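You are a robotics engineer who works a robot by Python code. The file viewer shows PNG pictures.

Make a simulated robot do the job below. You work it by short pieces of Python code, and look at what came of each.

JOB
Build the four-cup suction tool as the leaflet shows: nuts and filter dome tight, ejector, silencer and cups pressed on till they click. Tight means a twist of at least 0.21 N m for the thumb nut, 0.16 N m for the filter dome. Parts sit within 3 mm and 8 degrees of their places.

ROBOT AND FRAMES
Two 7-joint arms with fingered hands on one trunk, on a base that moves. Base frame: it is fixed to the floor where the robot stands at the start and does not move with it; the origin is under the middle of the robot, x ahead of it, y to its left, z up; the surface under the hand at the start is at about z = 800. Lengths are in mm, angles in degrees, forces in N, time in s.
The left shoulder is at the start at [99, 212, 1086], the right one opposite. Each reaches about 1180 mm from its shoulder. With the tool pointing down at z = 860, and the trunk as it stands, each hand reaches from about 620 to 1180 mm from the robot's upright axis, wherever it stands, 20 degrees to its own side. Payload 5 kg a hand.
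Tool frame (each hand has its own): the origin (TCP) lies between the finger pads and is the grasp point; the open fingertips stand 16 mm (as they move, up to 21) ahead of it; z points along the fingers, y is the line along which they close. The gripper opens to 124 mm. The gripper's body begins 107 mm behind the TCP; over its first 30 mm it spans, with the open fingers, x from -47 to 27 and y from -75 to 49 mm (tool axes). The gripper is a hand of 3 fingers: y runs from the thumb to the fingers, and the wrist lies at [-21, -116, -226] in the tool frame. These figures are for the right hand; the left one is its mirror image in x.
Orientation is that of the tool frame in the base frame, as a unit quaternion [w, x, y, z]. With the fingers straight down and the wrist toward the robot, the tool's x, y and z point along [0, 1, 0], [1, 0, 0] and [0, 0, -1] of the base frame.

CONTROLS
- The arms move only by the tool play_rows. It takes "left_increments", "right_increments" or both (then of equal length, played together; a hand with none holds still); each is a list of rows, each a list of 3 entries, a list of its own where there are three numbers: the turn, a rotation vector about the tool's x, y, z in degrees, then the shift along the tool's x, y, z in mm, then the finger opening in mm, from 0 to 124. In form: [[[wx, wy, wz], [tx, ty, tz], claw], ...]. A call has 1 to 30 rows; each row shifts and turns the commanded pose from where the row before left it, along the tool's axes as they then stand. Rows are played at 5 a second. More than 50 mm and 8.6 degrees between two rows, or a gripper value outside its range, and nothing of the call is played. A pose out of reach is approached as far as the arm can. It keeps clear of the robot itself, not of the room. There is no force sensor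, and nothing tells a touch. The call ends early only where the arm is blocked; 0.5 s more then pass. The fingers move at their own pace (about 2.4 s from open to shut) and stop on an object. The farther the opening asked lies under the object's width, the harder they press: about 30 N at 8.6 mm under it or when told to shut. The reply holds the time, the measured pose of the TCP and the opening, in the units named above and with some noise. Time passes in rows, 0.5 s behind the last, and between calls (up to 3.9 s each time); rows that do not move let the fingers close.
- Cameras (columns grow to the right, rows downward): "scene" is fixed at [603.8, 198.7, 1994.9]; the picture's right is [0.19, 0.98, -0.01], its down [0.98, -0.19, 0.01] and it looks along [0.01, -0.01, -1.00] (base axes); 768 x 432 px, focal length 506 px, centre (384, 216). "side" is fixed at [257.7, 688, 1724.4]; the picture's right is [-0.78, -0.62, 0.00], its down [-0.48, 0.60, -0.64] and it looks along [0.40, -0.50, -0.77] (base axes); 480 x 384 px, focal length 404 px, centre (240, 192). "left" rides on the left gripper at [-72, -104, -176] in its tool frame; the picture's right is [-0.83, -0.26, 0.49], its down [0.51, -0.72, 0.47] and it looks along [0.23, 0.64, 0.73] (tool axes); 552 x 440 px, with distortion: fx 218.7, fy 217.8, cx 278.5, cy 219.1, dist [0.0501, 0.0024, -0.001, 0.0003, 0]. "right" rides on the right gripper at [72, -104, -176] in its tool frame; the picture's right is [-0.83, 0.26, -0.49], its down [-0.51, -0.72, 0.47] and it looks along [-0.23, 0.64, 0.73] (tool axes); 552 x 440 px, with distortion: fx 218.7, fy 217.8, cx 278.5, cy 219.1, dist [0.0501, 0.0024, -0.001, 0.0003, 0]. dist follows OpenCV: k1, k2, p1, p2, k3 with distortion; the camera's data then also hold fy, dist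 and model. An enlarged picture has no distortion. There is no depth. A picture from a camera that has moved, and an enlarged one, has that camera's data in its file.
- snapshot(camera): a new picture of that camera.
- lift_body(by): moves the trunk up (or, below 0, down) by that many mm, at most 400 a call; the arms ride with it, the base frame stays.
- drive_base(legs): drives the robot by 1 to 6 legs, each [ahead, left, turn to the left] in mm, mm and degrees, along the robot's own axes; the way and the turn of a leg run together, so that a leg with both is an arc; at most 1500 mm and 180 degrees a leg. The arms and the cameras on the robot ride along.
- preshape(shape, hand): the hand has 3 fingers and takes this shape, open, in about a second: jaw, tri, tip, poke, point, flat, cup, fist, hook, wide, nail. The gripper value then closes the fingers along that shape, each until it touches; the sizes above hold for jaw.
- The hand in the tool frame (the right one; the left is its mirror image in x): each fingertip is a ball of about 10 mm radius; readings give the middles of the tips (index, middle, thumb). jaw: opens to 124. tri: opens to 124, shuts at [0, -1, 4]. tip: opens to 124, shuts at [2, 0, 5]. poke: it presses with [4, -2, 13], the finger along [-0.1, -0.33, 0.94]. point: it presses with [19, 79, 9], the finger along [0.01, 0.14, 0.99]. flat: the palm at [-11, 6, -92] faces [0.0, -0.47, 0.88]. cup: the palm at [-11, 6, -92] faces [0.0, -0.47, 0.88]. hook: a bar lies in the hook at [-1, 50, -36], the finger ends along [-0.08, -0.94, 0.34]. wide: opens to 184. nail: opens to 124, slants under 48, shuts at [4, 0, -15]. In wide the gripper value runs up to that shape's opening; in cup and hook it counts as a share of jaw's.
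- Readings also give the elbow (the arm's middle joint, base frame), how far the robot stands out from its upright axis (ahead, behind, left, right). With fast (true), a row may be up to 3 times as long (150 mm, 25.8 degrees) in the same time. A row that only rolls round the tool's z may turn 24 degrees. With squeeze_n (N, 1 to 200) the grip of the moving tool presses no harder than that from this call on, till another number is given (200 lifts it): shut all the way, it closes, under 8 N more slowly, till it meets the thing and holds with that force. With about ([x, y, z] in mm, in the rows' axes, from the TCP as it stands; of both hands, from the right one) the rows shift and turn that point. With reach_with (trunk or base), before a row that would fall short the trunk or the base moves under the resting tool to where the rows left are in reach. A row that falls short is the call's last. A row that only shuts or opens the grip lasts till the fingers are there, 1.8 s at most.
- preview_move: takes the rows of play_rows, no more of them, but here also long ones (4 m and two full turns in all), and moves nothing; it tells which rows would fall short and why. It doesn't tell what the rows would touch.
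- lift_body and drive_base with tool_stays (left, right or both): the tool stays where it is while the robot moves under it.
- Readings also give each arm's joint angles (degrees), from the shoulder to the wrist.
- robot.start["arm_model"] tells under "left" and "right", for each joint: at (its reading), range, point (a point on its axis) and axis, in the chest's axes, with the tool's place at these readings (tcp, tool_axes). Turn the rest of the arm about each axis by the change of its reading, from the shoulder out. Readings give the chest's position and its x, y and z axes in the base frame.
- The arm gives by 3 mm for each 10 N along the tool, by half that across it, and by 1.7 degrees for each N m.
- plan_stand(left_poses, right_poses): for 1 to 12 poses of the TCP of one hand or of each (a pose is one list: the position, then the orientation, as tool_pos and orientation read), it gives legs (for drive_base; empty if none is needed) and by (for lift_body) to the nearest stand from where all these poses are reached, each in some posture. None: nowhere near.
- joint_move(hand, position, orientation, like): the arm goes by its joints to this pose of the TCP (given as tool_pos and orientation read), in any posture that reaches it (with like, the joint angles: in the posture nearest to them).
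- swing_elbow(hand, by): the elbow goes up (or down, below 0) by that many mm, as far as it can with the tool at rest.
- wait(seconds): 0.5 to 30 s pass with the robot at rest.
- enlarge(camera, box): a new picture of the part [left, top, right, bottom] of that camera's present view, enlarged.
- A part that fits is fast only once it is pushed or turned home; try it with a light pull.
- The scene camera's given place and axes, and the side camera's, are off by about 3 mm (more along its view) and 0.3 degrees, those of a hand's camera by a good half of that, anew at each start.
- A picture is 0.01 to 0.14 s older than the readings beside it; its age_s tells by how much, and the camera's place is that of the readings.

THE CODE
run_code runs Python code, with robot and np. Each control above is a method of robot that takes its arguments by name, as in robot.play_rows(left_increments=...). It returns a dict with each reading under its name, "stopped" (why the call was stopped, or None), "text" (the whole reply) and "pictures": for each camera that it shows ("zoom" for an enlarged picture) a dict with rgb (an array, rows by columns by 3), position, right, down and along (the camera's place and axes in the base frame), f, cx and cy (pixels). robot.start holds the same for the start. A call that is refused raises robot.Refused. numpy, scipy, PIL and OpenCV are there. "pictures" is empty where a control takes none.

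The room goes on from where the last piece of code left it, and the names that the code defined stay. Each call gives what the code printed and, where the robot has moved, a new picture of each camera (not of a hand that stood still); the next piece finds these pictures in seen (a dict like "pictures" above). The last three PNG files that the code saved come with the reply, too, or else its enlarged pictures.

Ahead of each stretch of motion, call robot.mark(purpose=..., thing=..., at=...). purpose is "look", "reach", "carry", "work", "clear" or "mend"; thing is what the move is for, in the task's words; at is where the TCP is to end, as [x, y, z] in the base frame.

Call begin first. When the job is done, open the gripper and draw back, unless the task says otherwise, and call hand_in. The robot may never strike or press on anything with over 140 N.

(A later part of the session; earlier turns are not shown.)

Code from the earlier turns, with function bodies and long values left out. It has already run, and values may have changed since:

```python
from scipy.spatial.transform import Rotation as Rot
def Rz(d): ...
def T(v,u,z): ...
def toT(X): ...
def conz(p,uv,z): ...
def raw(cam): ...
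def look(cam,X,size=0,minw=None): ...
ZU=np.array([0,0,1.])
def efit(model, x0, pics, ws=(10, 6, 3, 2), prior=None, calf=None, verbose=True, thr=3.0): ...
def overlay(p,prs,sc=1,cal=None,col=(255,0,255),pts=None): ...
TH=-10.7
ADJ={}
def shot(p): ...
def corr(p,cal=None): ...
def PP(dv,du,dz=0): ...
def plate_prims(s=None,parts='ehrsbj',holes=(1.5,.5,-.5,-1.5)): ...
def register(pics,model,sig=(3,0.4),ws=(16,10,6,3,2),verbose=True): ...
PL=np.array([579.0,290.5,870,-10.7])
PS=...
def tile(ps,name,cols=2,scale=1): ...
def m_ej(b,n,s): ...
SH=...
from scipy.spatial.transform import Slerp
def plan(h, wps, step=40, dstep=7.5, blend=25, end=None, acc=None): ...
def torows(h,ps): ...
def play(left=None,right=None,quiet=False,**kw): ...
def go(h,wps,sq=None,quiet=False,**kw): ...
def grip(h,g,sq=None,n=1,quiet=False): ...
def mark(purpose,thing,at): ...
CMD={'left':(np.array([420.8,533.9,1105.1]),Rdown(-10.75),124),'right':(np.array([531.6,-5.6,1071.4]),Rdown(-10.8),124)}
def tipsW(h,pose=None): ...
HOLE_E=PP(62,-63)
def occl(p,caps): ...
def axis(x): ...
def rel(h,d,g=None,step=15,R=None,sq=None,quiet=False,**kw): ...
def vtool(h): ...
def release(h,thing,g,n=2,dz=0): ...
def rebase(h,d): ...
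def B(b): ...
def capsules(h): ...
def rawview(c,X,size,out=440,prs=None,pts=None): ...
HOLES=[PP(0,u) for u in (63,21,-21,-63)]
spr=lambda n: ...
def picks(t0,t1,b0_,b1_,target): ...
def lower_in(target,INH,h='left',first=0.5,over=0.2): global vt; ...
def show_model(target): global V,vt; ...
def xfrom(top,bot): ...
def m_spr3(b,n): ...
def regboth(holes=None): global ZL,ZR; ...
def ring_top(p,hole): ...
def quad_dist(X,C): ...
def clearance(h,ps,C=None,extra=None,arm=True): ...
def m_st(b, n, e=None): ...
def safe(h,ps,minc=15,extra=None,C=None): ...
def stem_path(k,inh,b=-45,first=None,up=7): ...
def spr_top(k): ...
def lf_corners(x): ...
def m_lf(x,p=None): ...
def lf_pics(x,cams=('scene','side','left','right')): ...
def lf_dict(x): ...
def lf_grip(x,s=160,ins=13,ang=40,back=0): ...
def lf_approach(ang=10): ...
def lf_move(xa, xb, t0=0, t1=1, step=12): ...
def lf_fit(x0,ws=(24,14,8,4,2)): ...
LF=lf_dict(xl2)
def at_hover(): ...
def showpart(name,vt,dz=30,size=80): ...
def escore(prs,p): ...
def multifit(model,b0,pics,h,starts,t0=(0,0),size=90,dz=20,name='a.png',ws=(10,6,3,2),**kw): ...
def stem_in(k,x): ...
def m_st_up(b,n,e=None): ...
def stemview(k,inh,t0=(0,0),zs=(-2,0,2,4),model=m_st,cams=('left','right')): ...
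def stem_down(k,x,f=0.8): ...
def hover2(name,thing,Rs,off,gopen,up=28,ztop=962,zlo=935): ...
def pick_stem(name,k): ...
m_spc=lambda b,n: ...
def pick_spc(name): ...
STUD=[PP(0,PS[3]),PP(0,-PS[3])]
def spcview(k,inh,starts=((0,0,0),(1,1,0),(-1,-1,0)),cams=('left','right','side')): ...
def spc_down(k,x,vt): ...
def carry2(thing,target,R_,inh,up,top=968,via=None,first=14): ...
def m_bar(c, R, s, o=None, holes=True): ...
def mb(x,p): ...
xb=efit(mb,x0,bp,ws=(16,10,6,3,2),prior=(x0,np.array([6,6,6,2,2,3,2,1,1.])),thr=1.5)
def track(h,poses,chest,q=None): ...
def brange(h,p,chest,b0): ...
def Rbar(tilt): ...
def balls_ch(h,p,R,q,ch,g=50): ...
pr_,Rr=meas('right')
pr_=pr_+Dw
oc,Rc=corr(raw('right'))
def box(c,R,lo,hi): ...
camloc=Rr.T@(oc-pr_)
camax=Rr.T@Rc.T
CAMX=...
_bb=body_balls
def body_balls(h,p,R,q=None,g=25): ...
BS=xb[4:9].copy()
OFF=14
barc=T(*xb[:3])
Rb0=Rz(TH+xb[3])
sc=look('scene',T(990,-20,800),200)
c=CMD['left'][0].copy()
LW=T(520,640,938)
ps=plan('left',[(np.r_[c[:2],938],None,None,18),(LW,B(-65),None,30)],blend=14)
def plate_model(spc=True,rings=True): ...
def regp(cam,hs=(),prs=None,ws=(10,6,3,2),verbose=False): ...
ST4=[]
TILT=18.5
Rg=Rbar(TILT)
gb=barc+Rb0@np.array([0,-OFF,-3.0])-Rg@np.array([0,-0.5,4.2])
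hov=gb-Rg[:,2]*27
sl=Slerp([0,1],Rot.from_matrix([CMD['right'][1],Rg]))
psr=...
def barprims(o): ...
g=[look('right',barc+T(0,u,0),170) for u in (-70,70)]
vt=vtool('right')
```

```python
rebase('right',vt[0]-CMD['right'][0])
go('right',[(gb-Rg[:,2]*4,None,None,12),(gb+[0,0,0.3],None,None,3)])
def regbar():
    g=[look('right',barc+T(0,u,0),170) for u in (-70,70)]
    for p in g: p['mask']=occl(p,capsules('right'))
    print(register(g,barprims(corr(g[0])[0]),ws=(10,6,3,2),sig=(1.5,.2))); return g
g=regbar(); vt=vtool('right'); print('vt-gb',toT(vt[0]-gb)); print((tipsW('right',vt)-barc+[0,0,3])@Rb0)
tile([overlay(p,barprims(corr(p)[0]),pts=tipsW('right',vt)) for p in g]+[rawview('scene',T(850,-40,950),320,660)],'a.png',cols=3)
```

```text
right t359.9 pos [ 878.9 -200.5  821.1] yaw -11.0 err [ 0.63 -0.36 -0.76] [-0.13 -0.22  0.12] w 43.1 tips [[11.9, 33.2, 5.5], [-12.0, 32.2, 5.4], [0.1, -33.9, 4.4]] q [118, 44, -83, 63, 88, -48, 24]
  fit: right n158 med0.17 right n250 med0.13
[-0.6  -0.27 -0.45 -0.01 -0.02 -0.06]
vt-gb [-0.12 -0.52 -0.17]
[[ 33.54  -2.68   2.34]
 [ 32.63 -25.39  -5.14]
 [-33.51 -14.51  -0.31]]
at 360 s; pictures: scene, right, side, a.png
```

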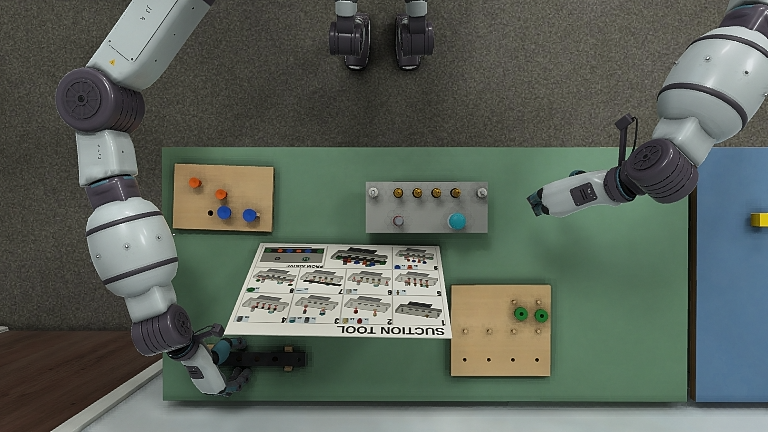

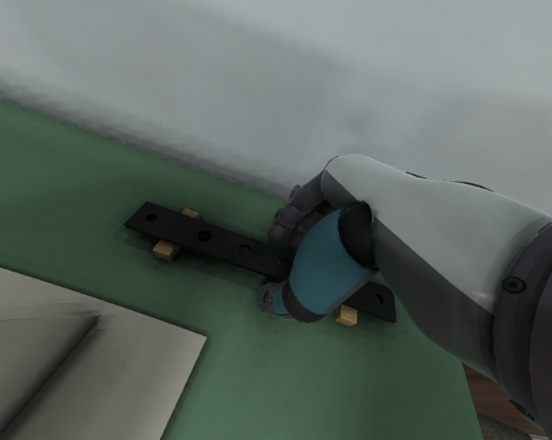

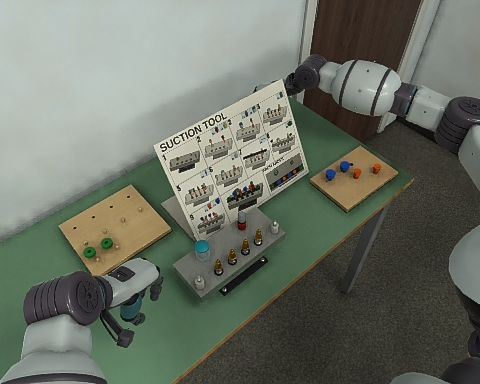

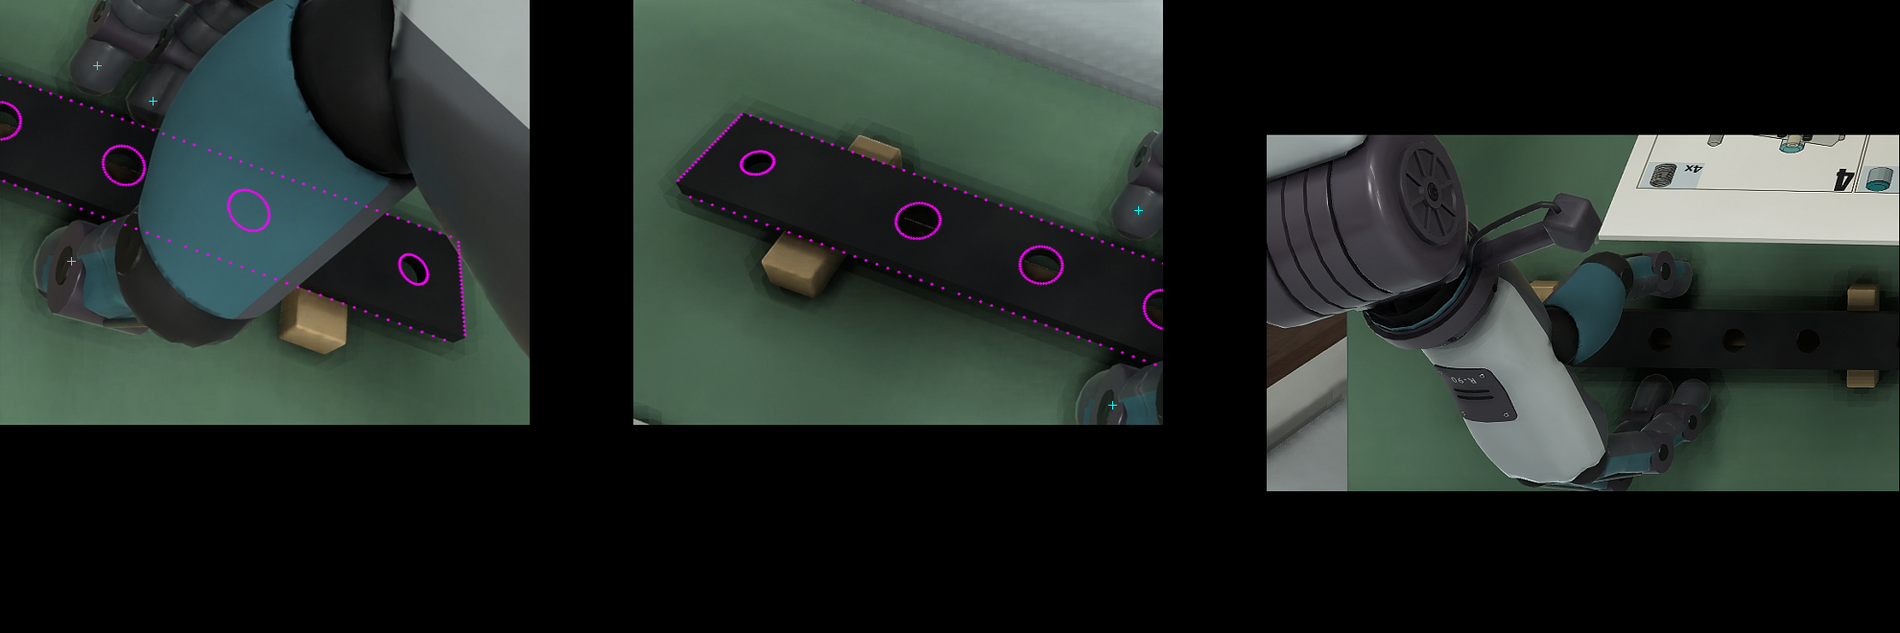

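```python
grip('right',0,sq=25)
def barpose(x): return x[:3],Rz(TH+x[3])@Rot.from_rotvec(np.radians([x[4],x[5],0])).as_matrix()
def fitbar(x0,pics,ws=(10,6,3,2),caps=None,sig=(4,4,3,2,3,3),name='a.png',sc=1.3):
    caps=capsules('right') if caps is None else caps
    for p in pics: p['mask']=occl(p,caps)
    mod=lambda x,p:m_bar(*barpose(x),BS,corr(p)[0])
    x=efit(mod,x0,pics,ws=ws,prior=(np.array(x0,float),np.array(sig,float)),thr=1.5)
    if name: tile([overlay(p,mod(x,p)) for p in pics],name,cols=2,scale=sc)
    return x
k=shot(raw('right')); ADJ[k]=ADJ[shot(g[0])]*1.0 if k not in ADJ else ADJ[k]
pics=[look(c,barc+T(0,u,0),170) for c in ('right','scene') for u in (-70,70)]
xB=fitbar(np.r_[barc,xb[3],0,0],pics); print(toT(xB[:3]-barc),xB[3:]); print((tipsW('right',vtool('right'))-barc+[0,0,3])@Rb0)
```

```text
right t361.4 pos [ 879.  -200.7  821.4] yaw -11.0 err [ 0.73 -0.56 -0.46] [-0.13 -0.22  0.12] w 26.2 tips [[13.1, 22.8, 4.8], [-13.4, 24.4, 4.4], [0.5, -22.8, 2.6]] q [118, 44, -83, 63, 88, -48, 24]
  fit: right n121 med0.17 right n257 med0.19 scene n204 med0.18 scene n303 med0.18
[-0.15 -0.39  0.32] [ 0.69 -0.13 -0.25]
[[ 23.26  -2.03   3.83]
 [ 24.95 -27.28  -4.2 ]
 [-22.29 -14.85   1.94]]
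at 361 s; pictures: scene, right, side, a.png
```

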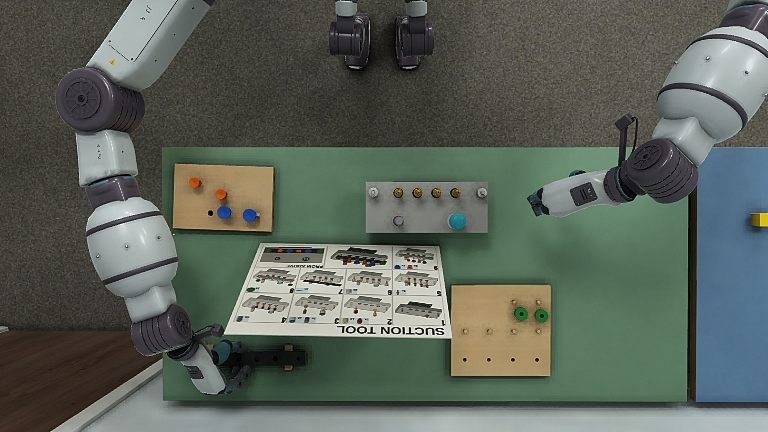

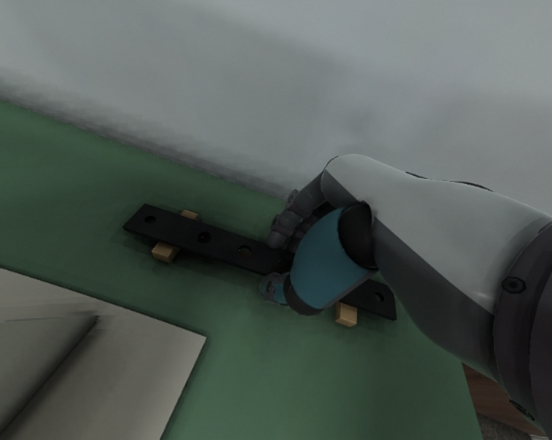

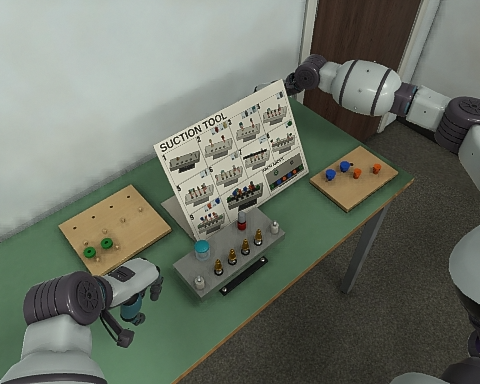

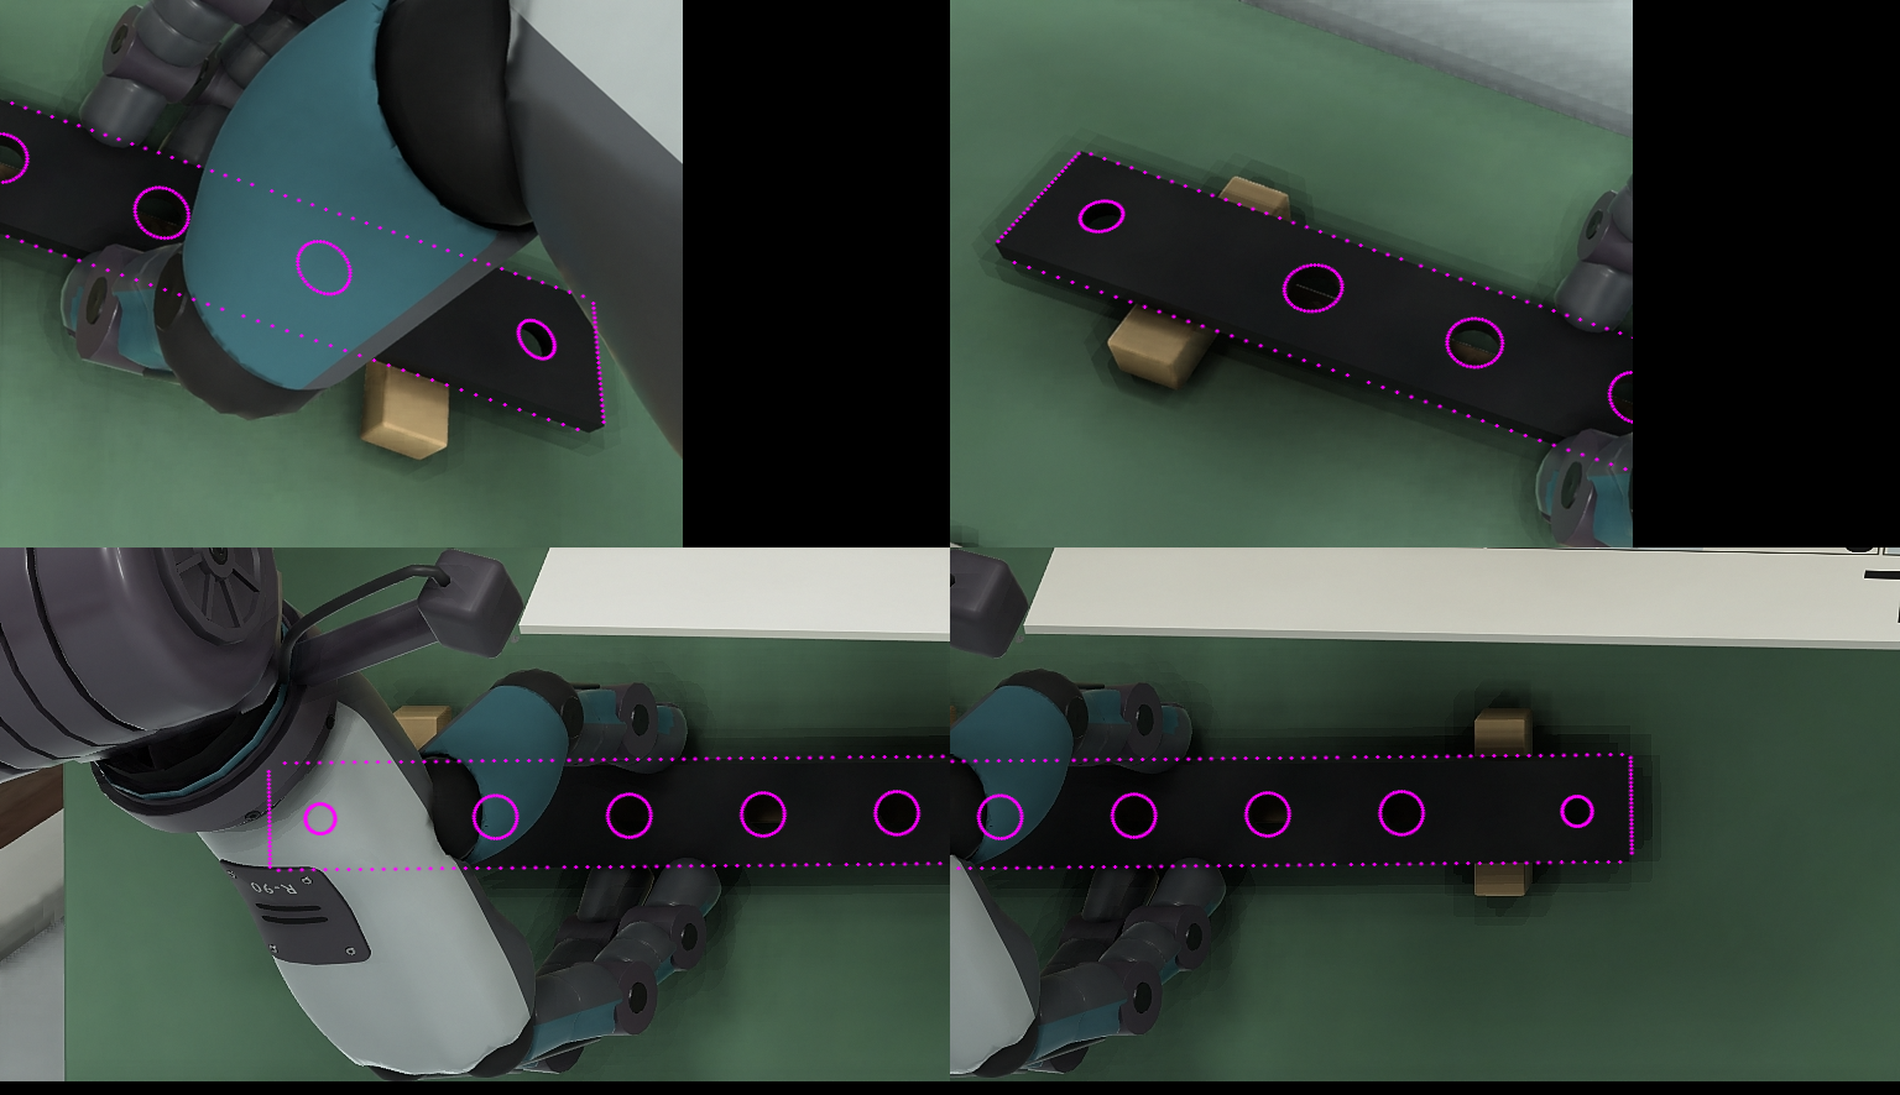

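```python
vt=vtool('right'); cB,RB=barpose(xB); inb=(vt[1].T@(cB-vt[0]),vt[1].T@RB)
mark('carry','bar',PP(0,-OFF,32))
rel('right',-Rg[:,2]*16,step=5)
def bar_x(c,R):
    M=Rz(TH).T@R; yaw=np.degrees(np.arctan2(-M[0,1],M[1,1])); rv=np.degrees(Rot.from_matrix(Rz(TH+yaw).T@R).as_rotvec()); return np.r_[c,yaw,rv[:2]]
def bar_now(cams,span=(-70,70),**kw):
    vt=vtool('right'); c=vt[0]+vt[1]@inb[0]; R=vt[1]@inb[1]
    pics=[look(cam,c+R[:,1]*u,170) for cam in cams for u in span]
    x=fitbar(bar_x(c,R),pics,**kw); cB,RB=barpose(x); new=(vt[1].T@(cB-vt[0]),vt[1].T@RB)
    print('  slip',new[0]-inb[0],np.degrees(Rot.from_matrix(inb[1].T@new[1]).as_rotvec())); return x,vt,new
xB,vt,new=bar_now(('right','scene')); print(toT(xB[:3]-barc),xB[3:])
```

```text
right t362.6 pos [ 878.  -204.7  836.7] yaw -11.0 err [ 0.68  0.43 -0.33] [-0.13 -0.22  0.12] w 26.2 tips [[13.1, 22.8, 4.8], [-13.1, 22.6, 4.2], [-1.0, -23.4, 3.7]] q [119, 44, -82, 63, 88, -50, 23]
  fit: right n86 med0.72 right n157 med0.84 scene n194 med0.43 scene n285 med0.41
  slip [-0.67  1.31  2.74] [-1.   -2.41  1.09]
[ 0.8  -5.96 11.77] [ 1.83 -1.26 -2.67]
at 363 s; pictures: scene, right, side, a.png
```

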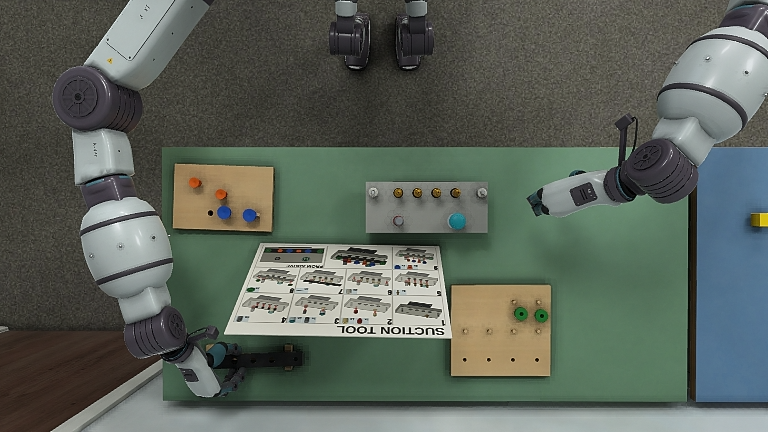

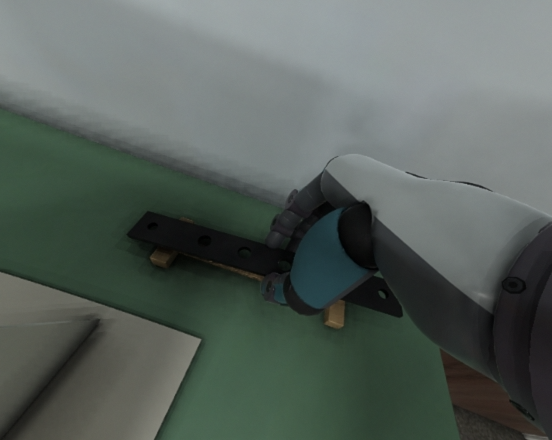

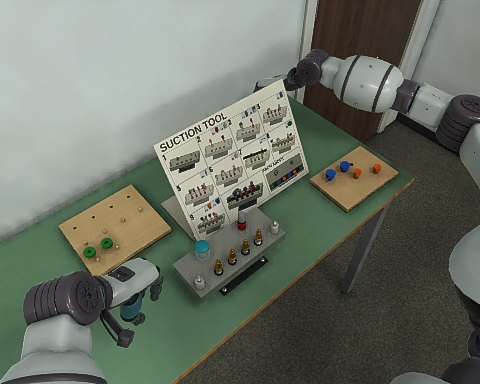

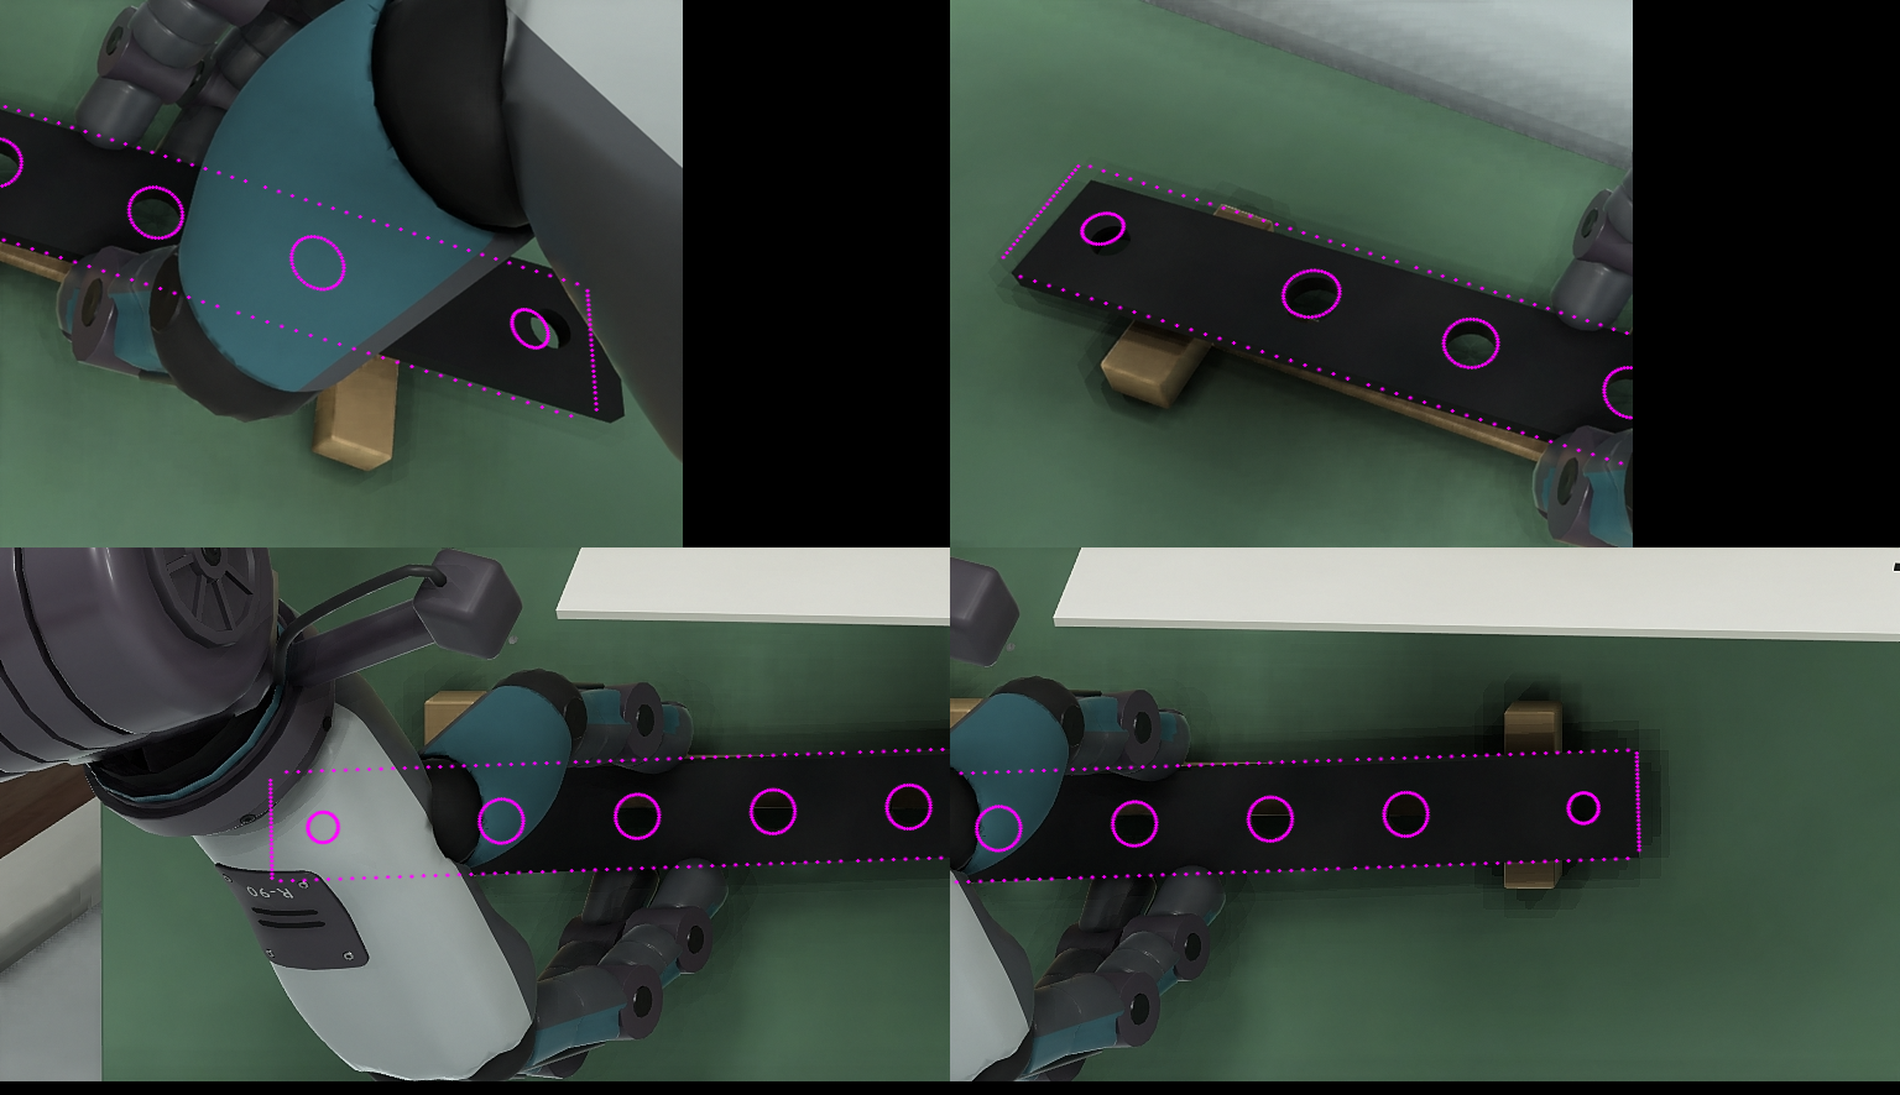

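```python
pics=[look(c,xB[:3]+T(0,u,0),170) for c in ('right','scene') for u in (-70,70)]
for t in (-3,-6):
    x0=xB.copy(); x0[4]=t; x0[5]=-1; x0[2]=barc[2]+14
    x=fitbar(x0,pics,ws=(24,16,10,6,3,2),sig=(4,4,4,2,5,5)); print(toT(x[:3]-barc),x[3:])
xB=x; c,R=barpose(x); print('ends z',[(c+R@np.array([0,u,0]))[2]-barc[2] for u in (-134,97,134)])
print((tipsW('right',vtool('right'))-c+R[:,2]*3)@R)
```

```text
fit: right n104 med0.73 right n194 med0.98 scene n198 med0.42 scene n304 med0.42
[ 1.18 -6.2  10.79] [ 1.22 -3.61 -0.88]
  fit: right n104 med0.72 right n195 med0.98 scene n196 med0.41 scene n305 med0.42
[ 1.17 -6.19 10.81] [ 1.21 -3.62 -0.9 ]
ends z [np.float64(19.256727522276492), np.float64(4.687964029908358), np.float64(2.354439141520402)]
[[ 21.74  -2.49   6.82]
 [ 20.82 -26.99  -2.44]
 [-24.83 -14.91   3.34]]
at 363 s; pictures: a.png
```

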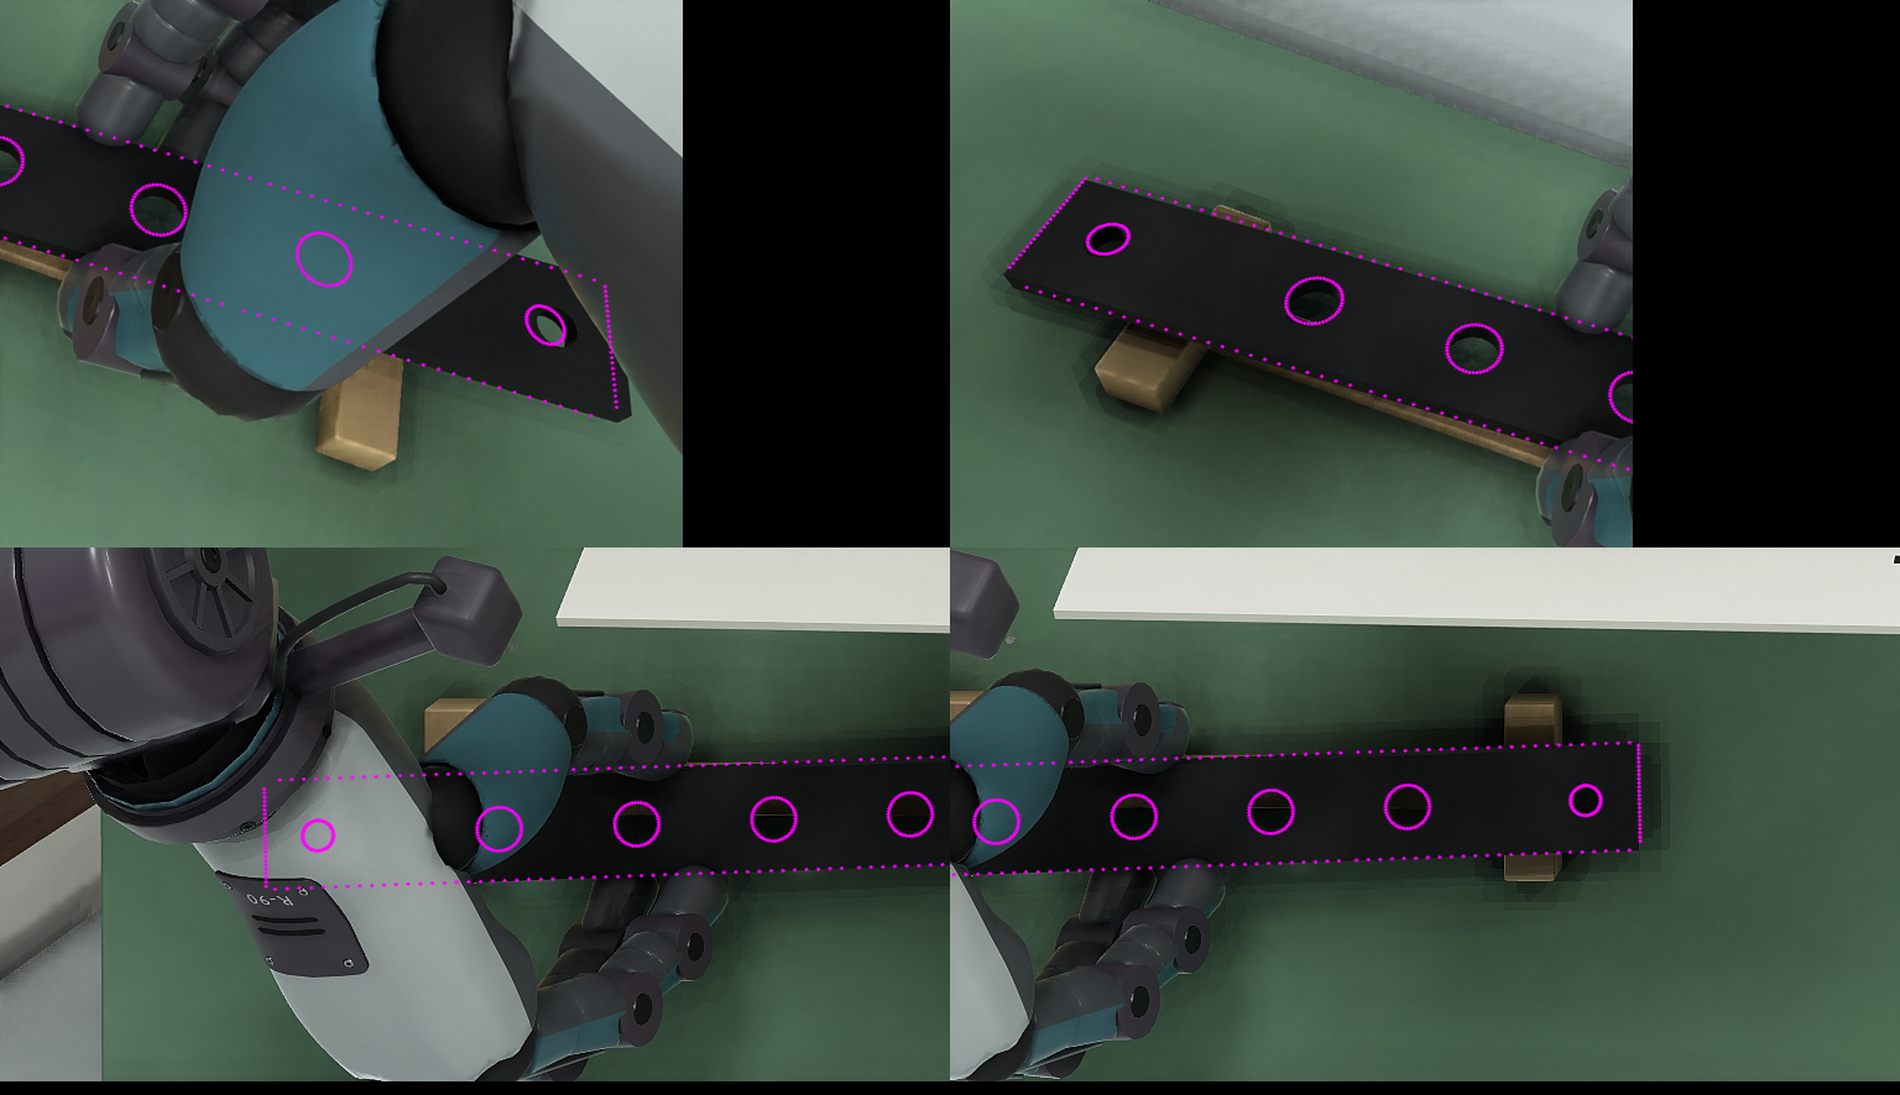

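```python
import io,contextlib
def fitbar_m(x0,pics,starts,**kw):
    res=[]
    for d in starts:
        with contextlib.redirect_stdout(io.StringIO()): x=fitbar(np.array(x0)+d,pics,name=None,**kw)
        res.append((sum(escore(m_bar(*barpose(x),BS,corr(p)[0]),p) for p in pics),x))
    res.sort(key=lambda a:-a[0]); print('  scores',[round(a[0]) for a in res]); x=res[0][1]
    tile([overlay(p,m_bar(*barpose(x),BS,corr(p)[0])) for p in pics],'a.png',cols=2,scale=1.3); return x
starts=[np.array([0,0,dz,0,dt,0.]) for dz in (0,2.5) for dt in (-1,-2.5,-4)]
x=fitbar_m(xB,pics[:2],starts,ws=(14,10,6,3,2),sig=(4,4,4,2,5,5)); print(toT(x[:3]-barc),x[3:])
xB=x; c,R=barpose(x); print('ends z',[(c+R@np.array([0,u,0]))[2]-barc[2] for u in (-134,97,134)])
print((tipsW('right',vtool('right'))-c+R[:,2]*3)@R)
```

```text
scores [321, 321, 321, 321, 321, 297]
[-0.74 -5.99 13.62] [ 0.93 -4.83 -1.02]
ends z [np.float64(24.90895631096464), np.float64(5.453021238886663), np.float64(2.336702634268022)]
[[ 23.62  -2.46   3.86]
 [ 22.8  -26.76  -5.91]
 [-22.89 -15.02   0.2 ]]
at 363 s; pictures: a.png
```

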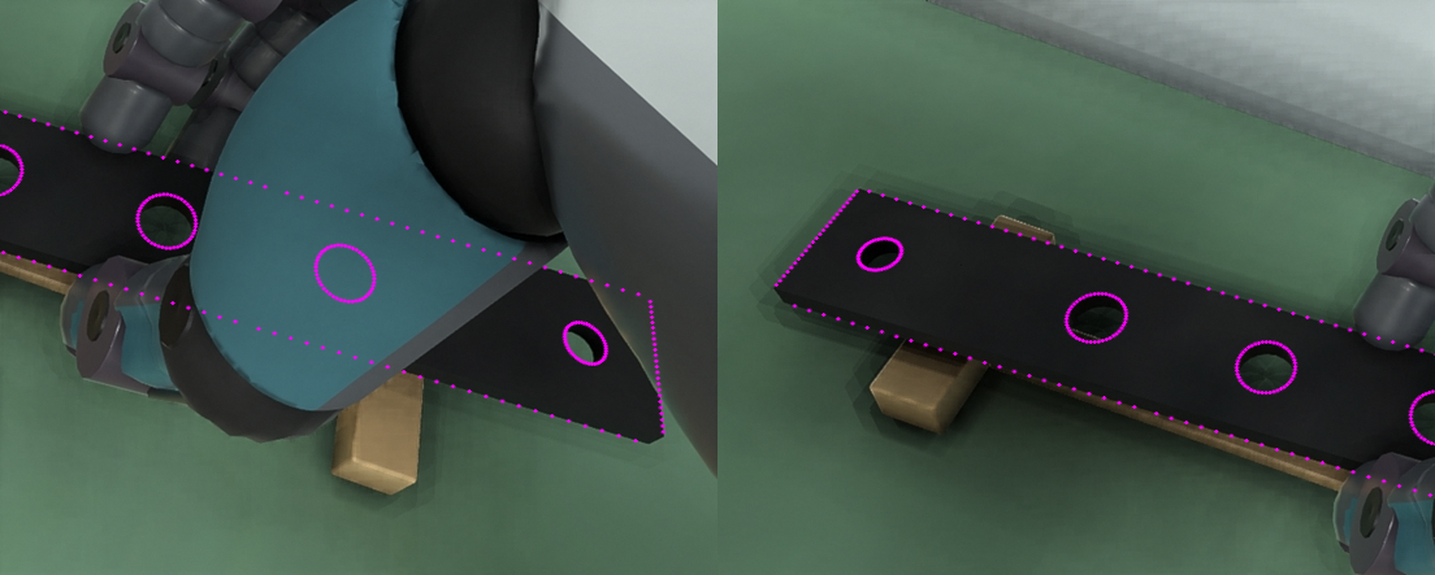

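```python
vt=vtool('right'); cB,RB=barpose(xB); inb=(vt[1].T@(cB-vt[0]),vt[1].T@RB)
Q=Rz(TH)@RB.T; R1=Q@CMD['right'][1]; c=CMD['right'][0].copy()
ps=plan('right',[(c+T(0,-32,20),R1,None,10)]); safe('right',ps,minc=15); play(right=ps)
def bar_now(cams,span=(-70,70),starts=None,**kw):
    vt=vtool('right'); c=vt[0]+vt[1]@inb[0]; R=vt[1]@inb[1]
    pics=[look(cam,c+R[:,1]*u,170) for cam in cams for u in span]
    x=fitbar_m(bar_x(c,R),pics,starts or [np.array([0,0,0,0,dt,0.]) for dt in (0,-1.5,1.5)],ws=(14,10,6,3,2),sig=(4,4,4,2,5,5)); cB,RB=barpose(x); new=(vt[1].T@(cB-vt[0]),vt[1].T@RB)
    print('  slip',new[0]-inb[0],np.degrees(Rot.from_matrix(inb[1].T@new[1]).as_rotvec())); return x,vt,new
xB,vt,new=bar_now(('right',)); print(toT(xB[:3]-barc),xB[3:])
```

```text
n 4 clear (np.float64(24.4), 0, 23) | every row is in reach right fingertips at the last pose, as now bent (base frame): [[897.0, -229.0, 857.0], [8
right t363.8 pos [ 872.4 -238.   856.3] yaw -11.9 err [ 1.02 -1.42 -0.73] [-0.09 -0.2   0.07] w 26.2 tips [[13.1, 22.8, 4.8], [-13.1, 22.6, 4.2], [-1.0, -23.4, 3.7]] q [119, 46, -80, 59, 95, -52, 18]
  scores [311, 286, 286]
  slip [-0.04  0.03  0.03] [-0.2  -0.17  0.06]
[ -0.05 -37.75  34.53] [-0.14  0.02 -0.14]
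at 364 s; pictures: scene, right, side, a.png
```

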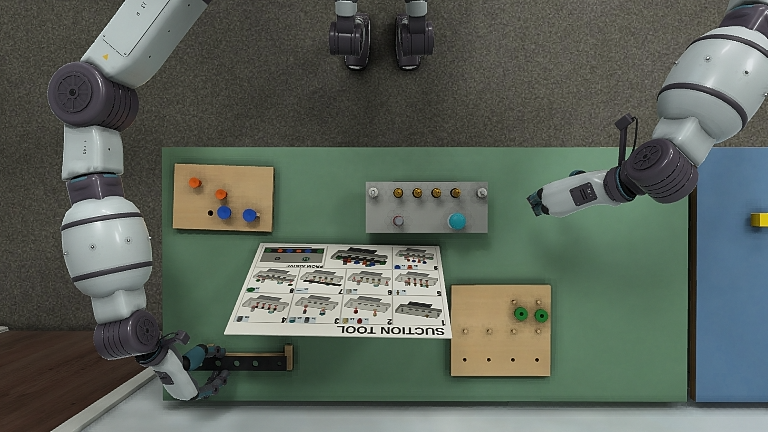

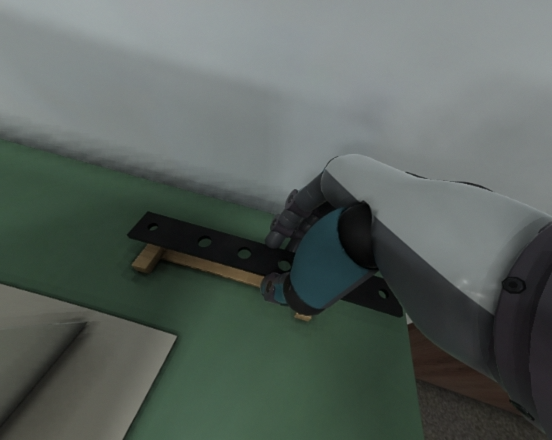

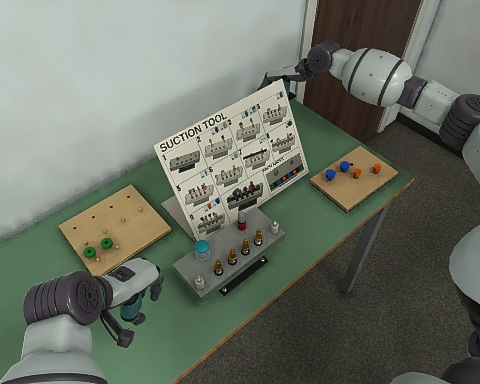

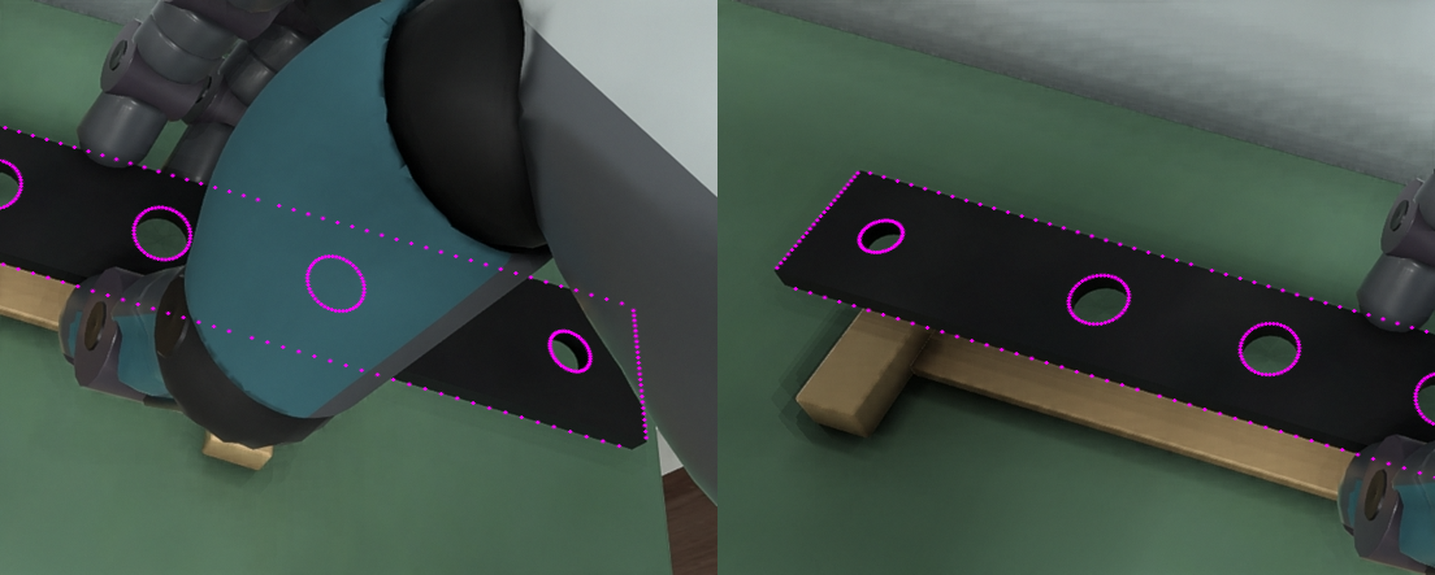

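```python
inb=new
def bar_tcp(ctop,Rb): 
    R=Rb@inb[1].T; return ctop-R@inb[0],R
Rp=Rz(PL[3]); print(PL)
tp,Rt=bar_tcp(PP(0.2,-0.1,53.3+6+8),Rp)
BARX=[(inb[0]+inb[1]@np.array([0,u,-3.]),17) for u in (-118,-60,60,90,118)]
ps=plan('right',[(T(885,-185,900),None,None,30),(T(660,-185,950),None,None),(T(560,20,962),Rt,None),(np.r_[tp[:2],960]+T(0,-25,0),None,None),(tp+[0,0,7],None,None,14),(tp,None,None,5)],blend=55,acc=12)
print([np.round(toT(p[0])).astype(int).tolist() for p in ps]); safe('right',ps,minc=15,extra=BARX)
print(robot.preview_move(right_increments=torows('right',ps[::2]+[ps[-1]]))['text'][:100])
```

```text
[579.  290.5 870.  -10.7]
[[899, -81, 861], [896, -103, 869], [892, -130, 879], [885, -157, 890], [867, -177, 901], [832, -185, 912], [794, -185, 920], [756, -185, 929], [718, -185, 937], [680, -179, 945], [649, -156, 951], [630, -123, 954], [612, -87, 956], [595, -52, 958], [578, -17, 960], [565, 20, 961], [555, 58, 962], [550, 97, 962], [545, 135, 961], [539, 174, 961], [534, 213, 961], [529, 252, 961], [524, 291, 960], [519, 325, 960], [517, 347, 959], [516, 361, 955], [516, 372, 948], [516, 377, 943], [516, 377, 938]]
  n 29 clear (np.float64(37.6), 9, 35) | every row is in reach right fingertips at the last pose, as now bent (base frame): [[603.0, 283.0, 937.0], [59
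every row is in reach
right fingertips at the last pose, as now bent (base frame): [[604.0, 283.0, 9
at 364 s; pictures: scene, side
```

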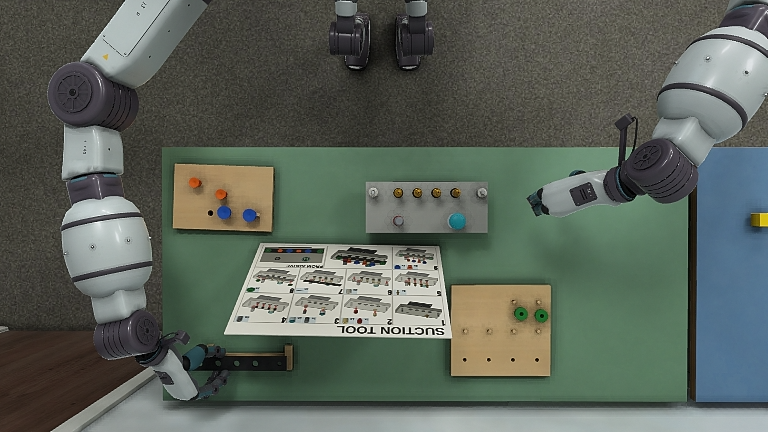

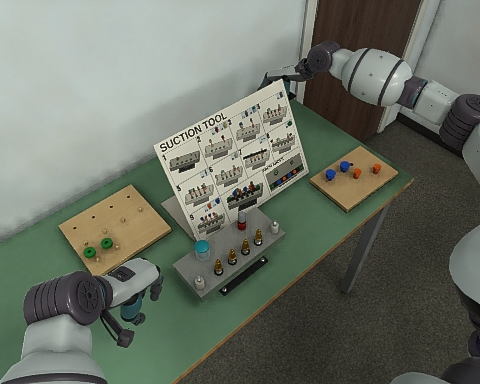

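```python
tp,Rt=bar_tcp(PP(0.2,-0.1,53.3+6+11),Rp)
ps=plan('right',[(T(885,-185,900),None,None,30),(T(660,-185,950),None,None),(T(560,20,962),Rt,None),(np.r_[tp[:2],960]+T(0,-25,0),None,None),(tp+[0,0,5],None,None,14),(tp,None,None,5)],blend=55,acc=12)
play(right=ps)
def regbarplate():
    # the bar hides much of the row: edges, ejector, ring fronts and spacers carry the registration
    prs=plate_model()+sum([[('c',s,ZU,9.95,'front')] for s in STUD],[])*0
    return regp('right',('right',),prs,verbose=True)+regp('left',('right','left'),prs,verbose=True)
g=regbarplate()
tile([overlay(p,plate_model()) for p in g],'b.png',cols=2,scale=1.3)
def bar_rel(x): 
    c,R=barpose(x); o=[toT(c+R@np.array([0,u,-6.])-PP(0,u)) for u in (118.06,63,-63,-118.06)]
    print('bar-plate',toT(c-PP(0,0)),'yaw/pitch/roll',x[3:]); print(np.array(o))
xB,vt,new=bar_now(('right','left','side','scene')); bar_rel(xB); print('vt-cmd',vt[0]-CMD['right'][0])
```

```text
right t369.8 pos [579.3 275.1 940.5] yaw -11.9 err [ 2.58  0.52 -0.33] [-0.21 -0.2  -0.1 ] w 0.0 tips [[13.6, 4.2, 5.0], [-13.1, 5.3, 3.4], [0.8, -3.2, 2.3]] q [127, 35, -82, 129, 57, -80, 105]
  fit: right n147 med0.13 right n83 med1.09
  fit: left n145 med0.25 left n87 med1.40
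  scores [181, 168, 157]
  slip [-1.83  1.77 -0.89] [0.26 1.03 0.05]
bar-plate [ 3.06 -3.26 70.52] yaw/pitch/roll [-0.02  0.14  0.95]
[[ 3.01 -3.25 64.8 ]
 [ 2.99 -3.25 64.67]
 [ 2.93 -3.25 64.37]
 [ 2.91 -3.25 64.24]]
vt-cmd [ 0.89 -1.29  0.2 ]
at 376 s; pictures: scene, right, side, b.png, a.png
```

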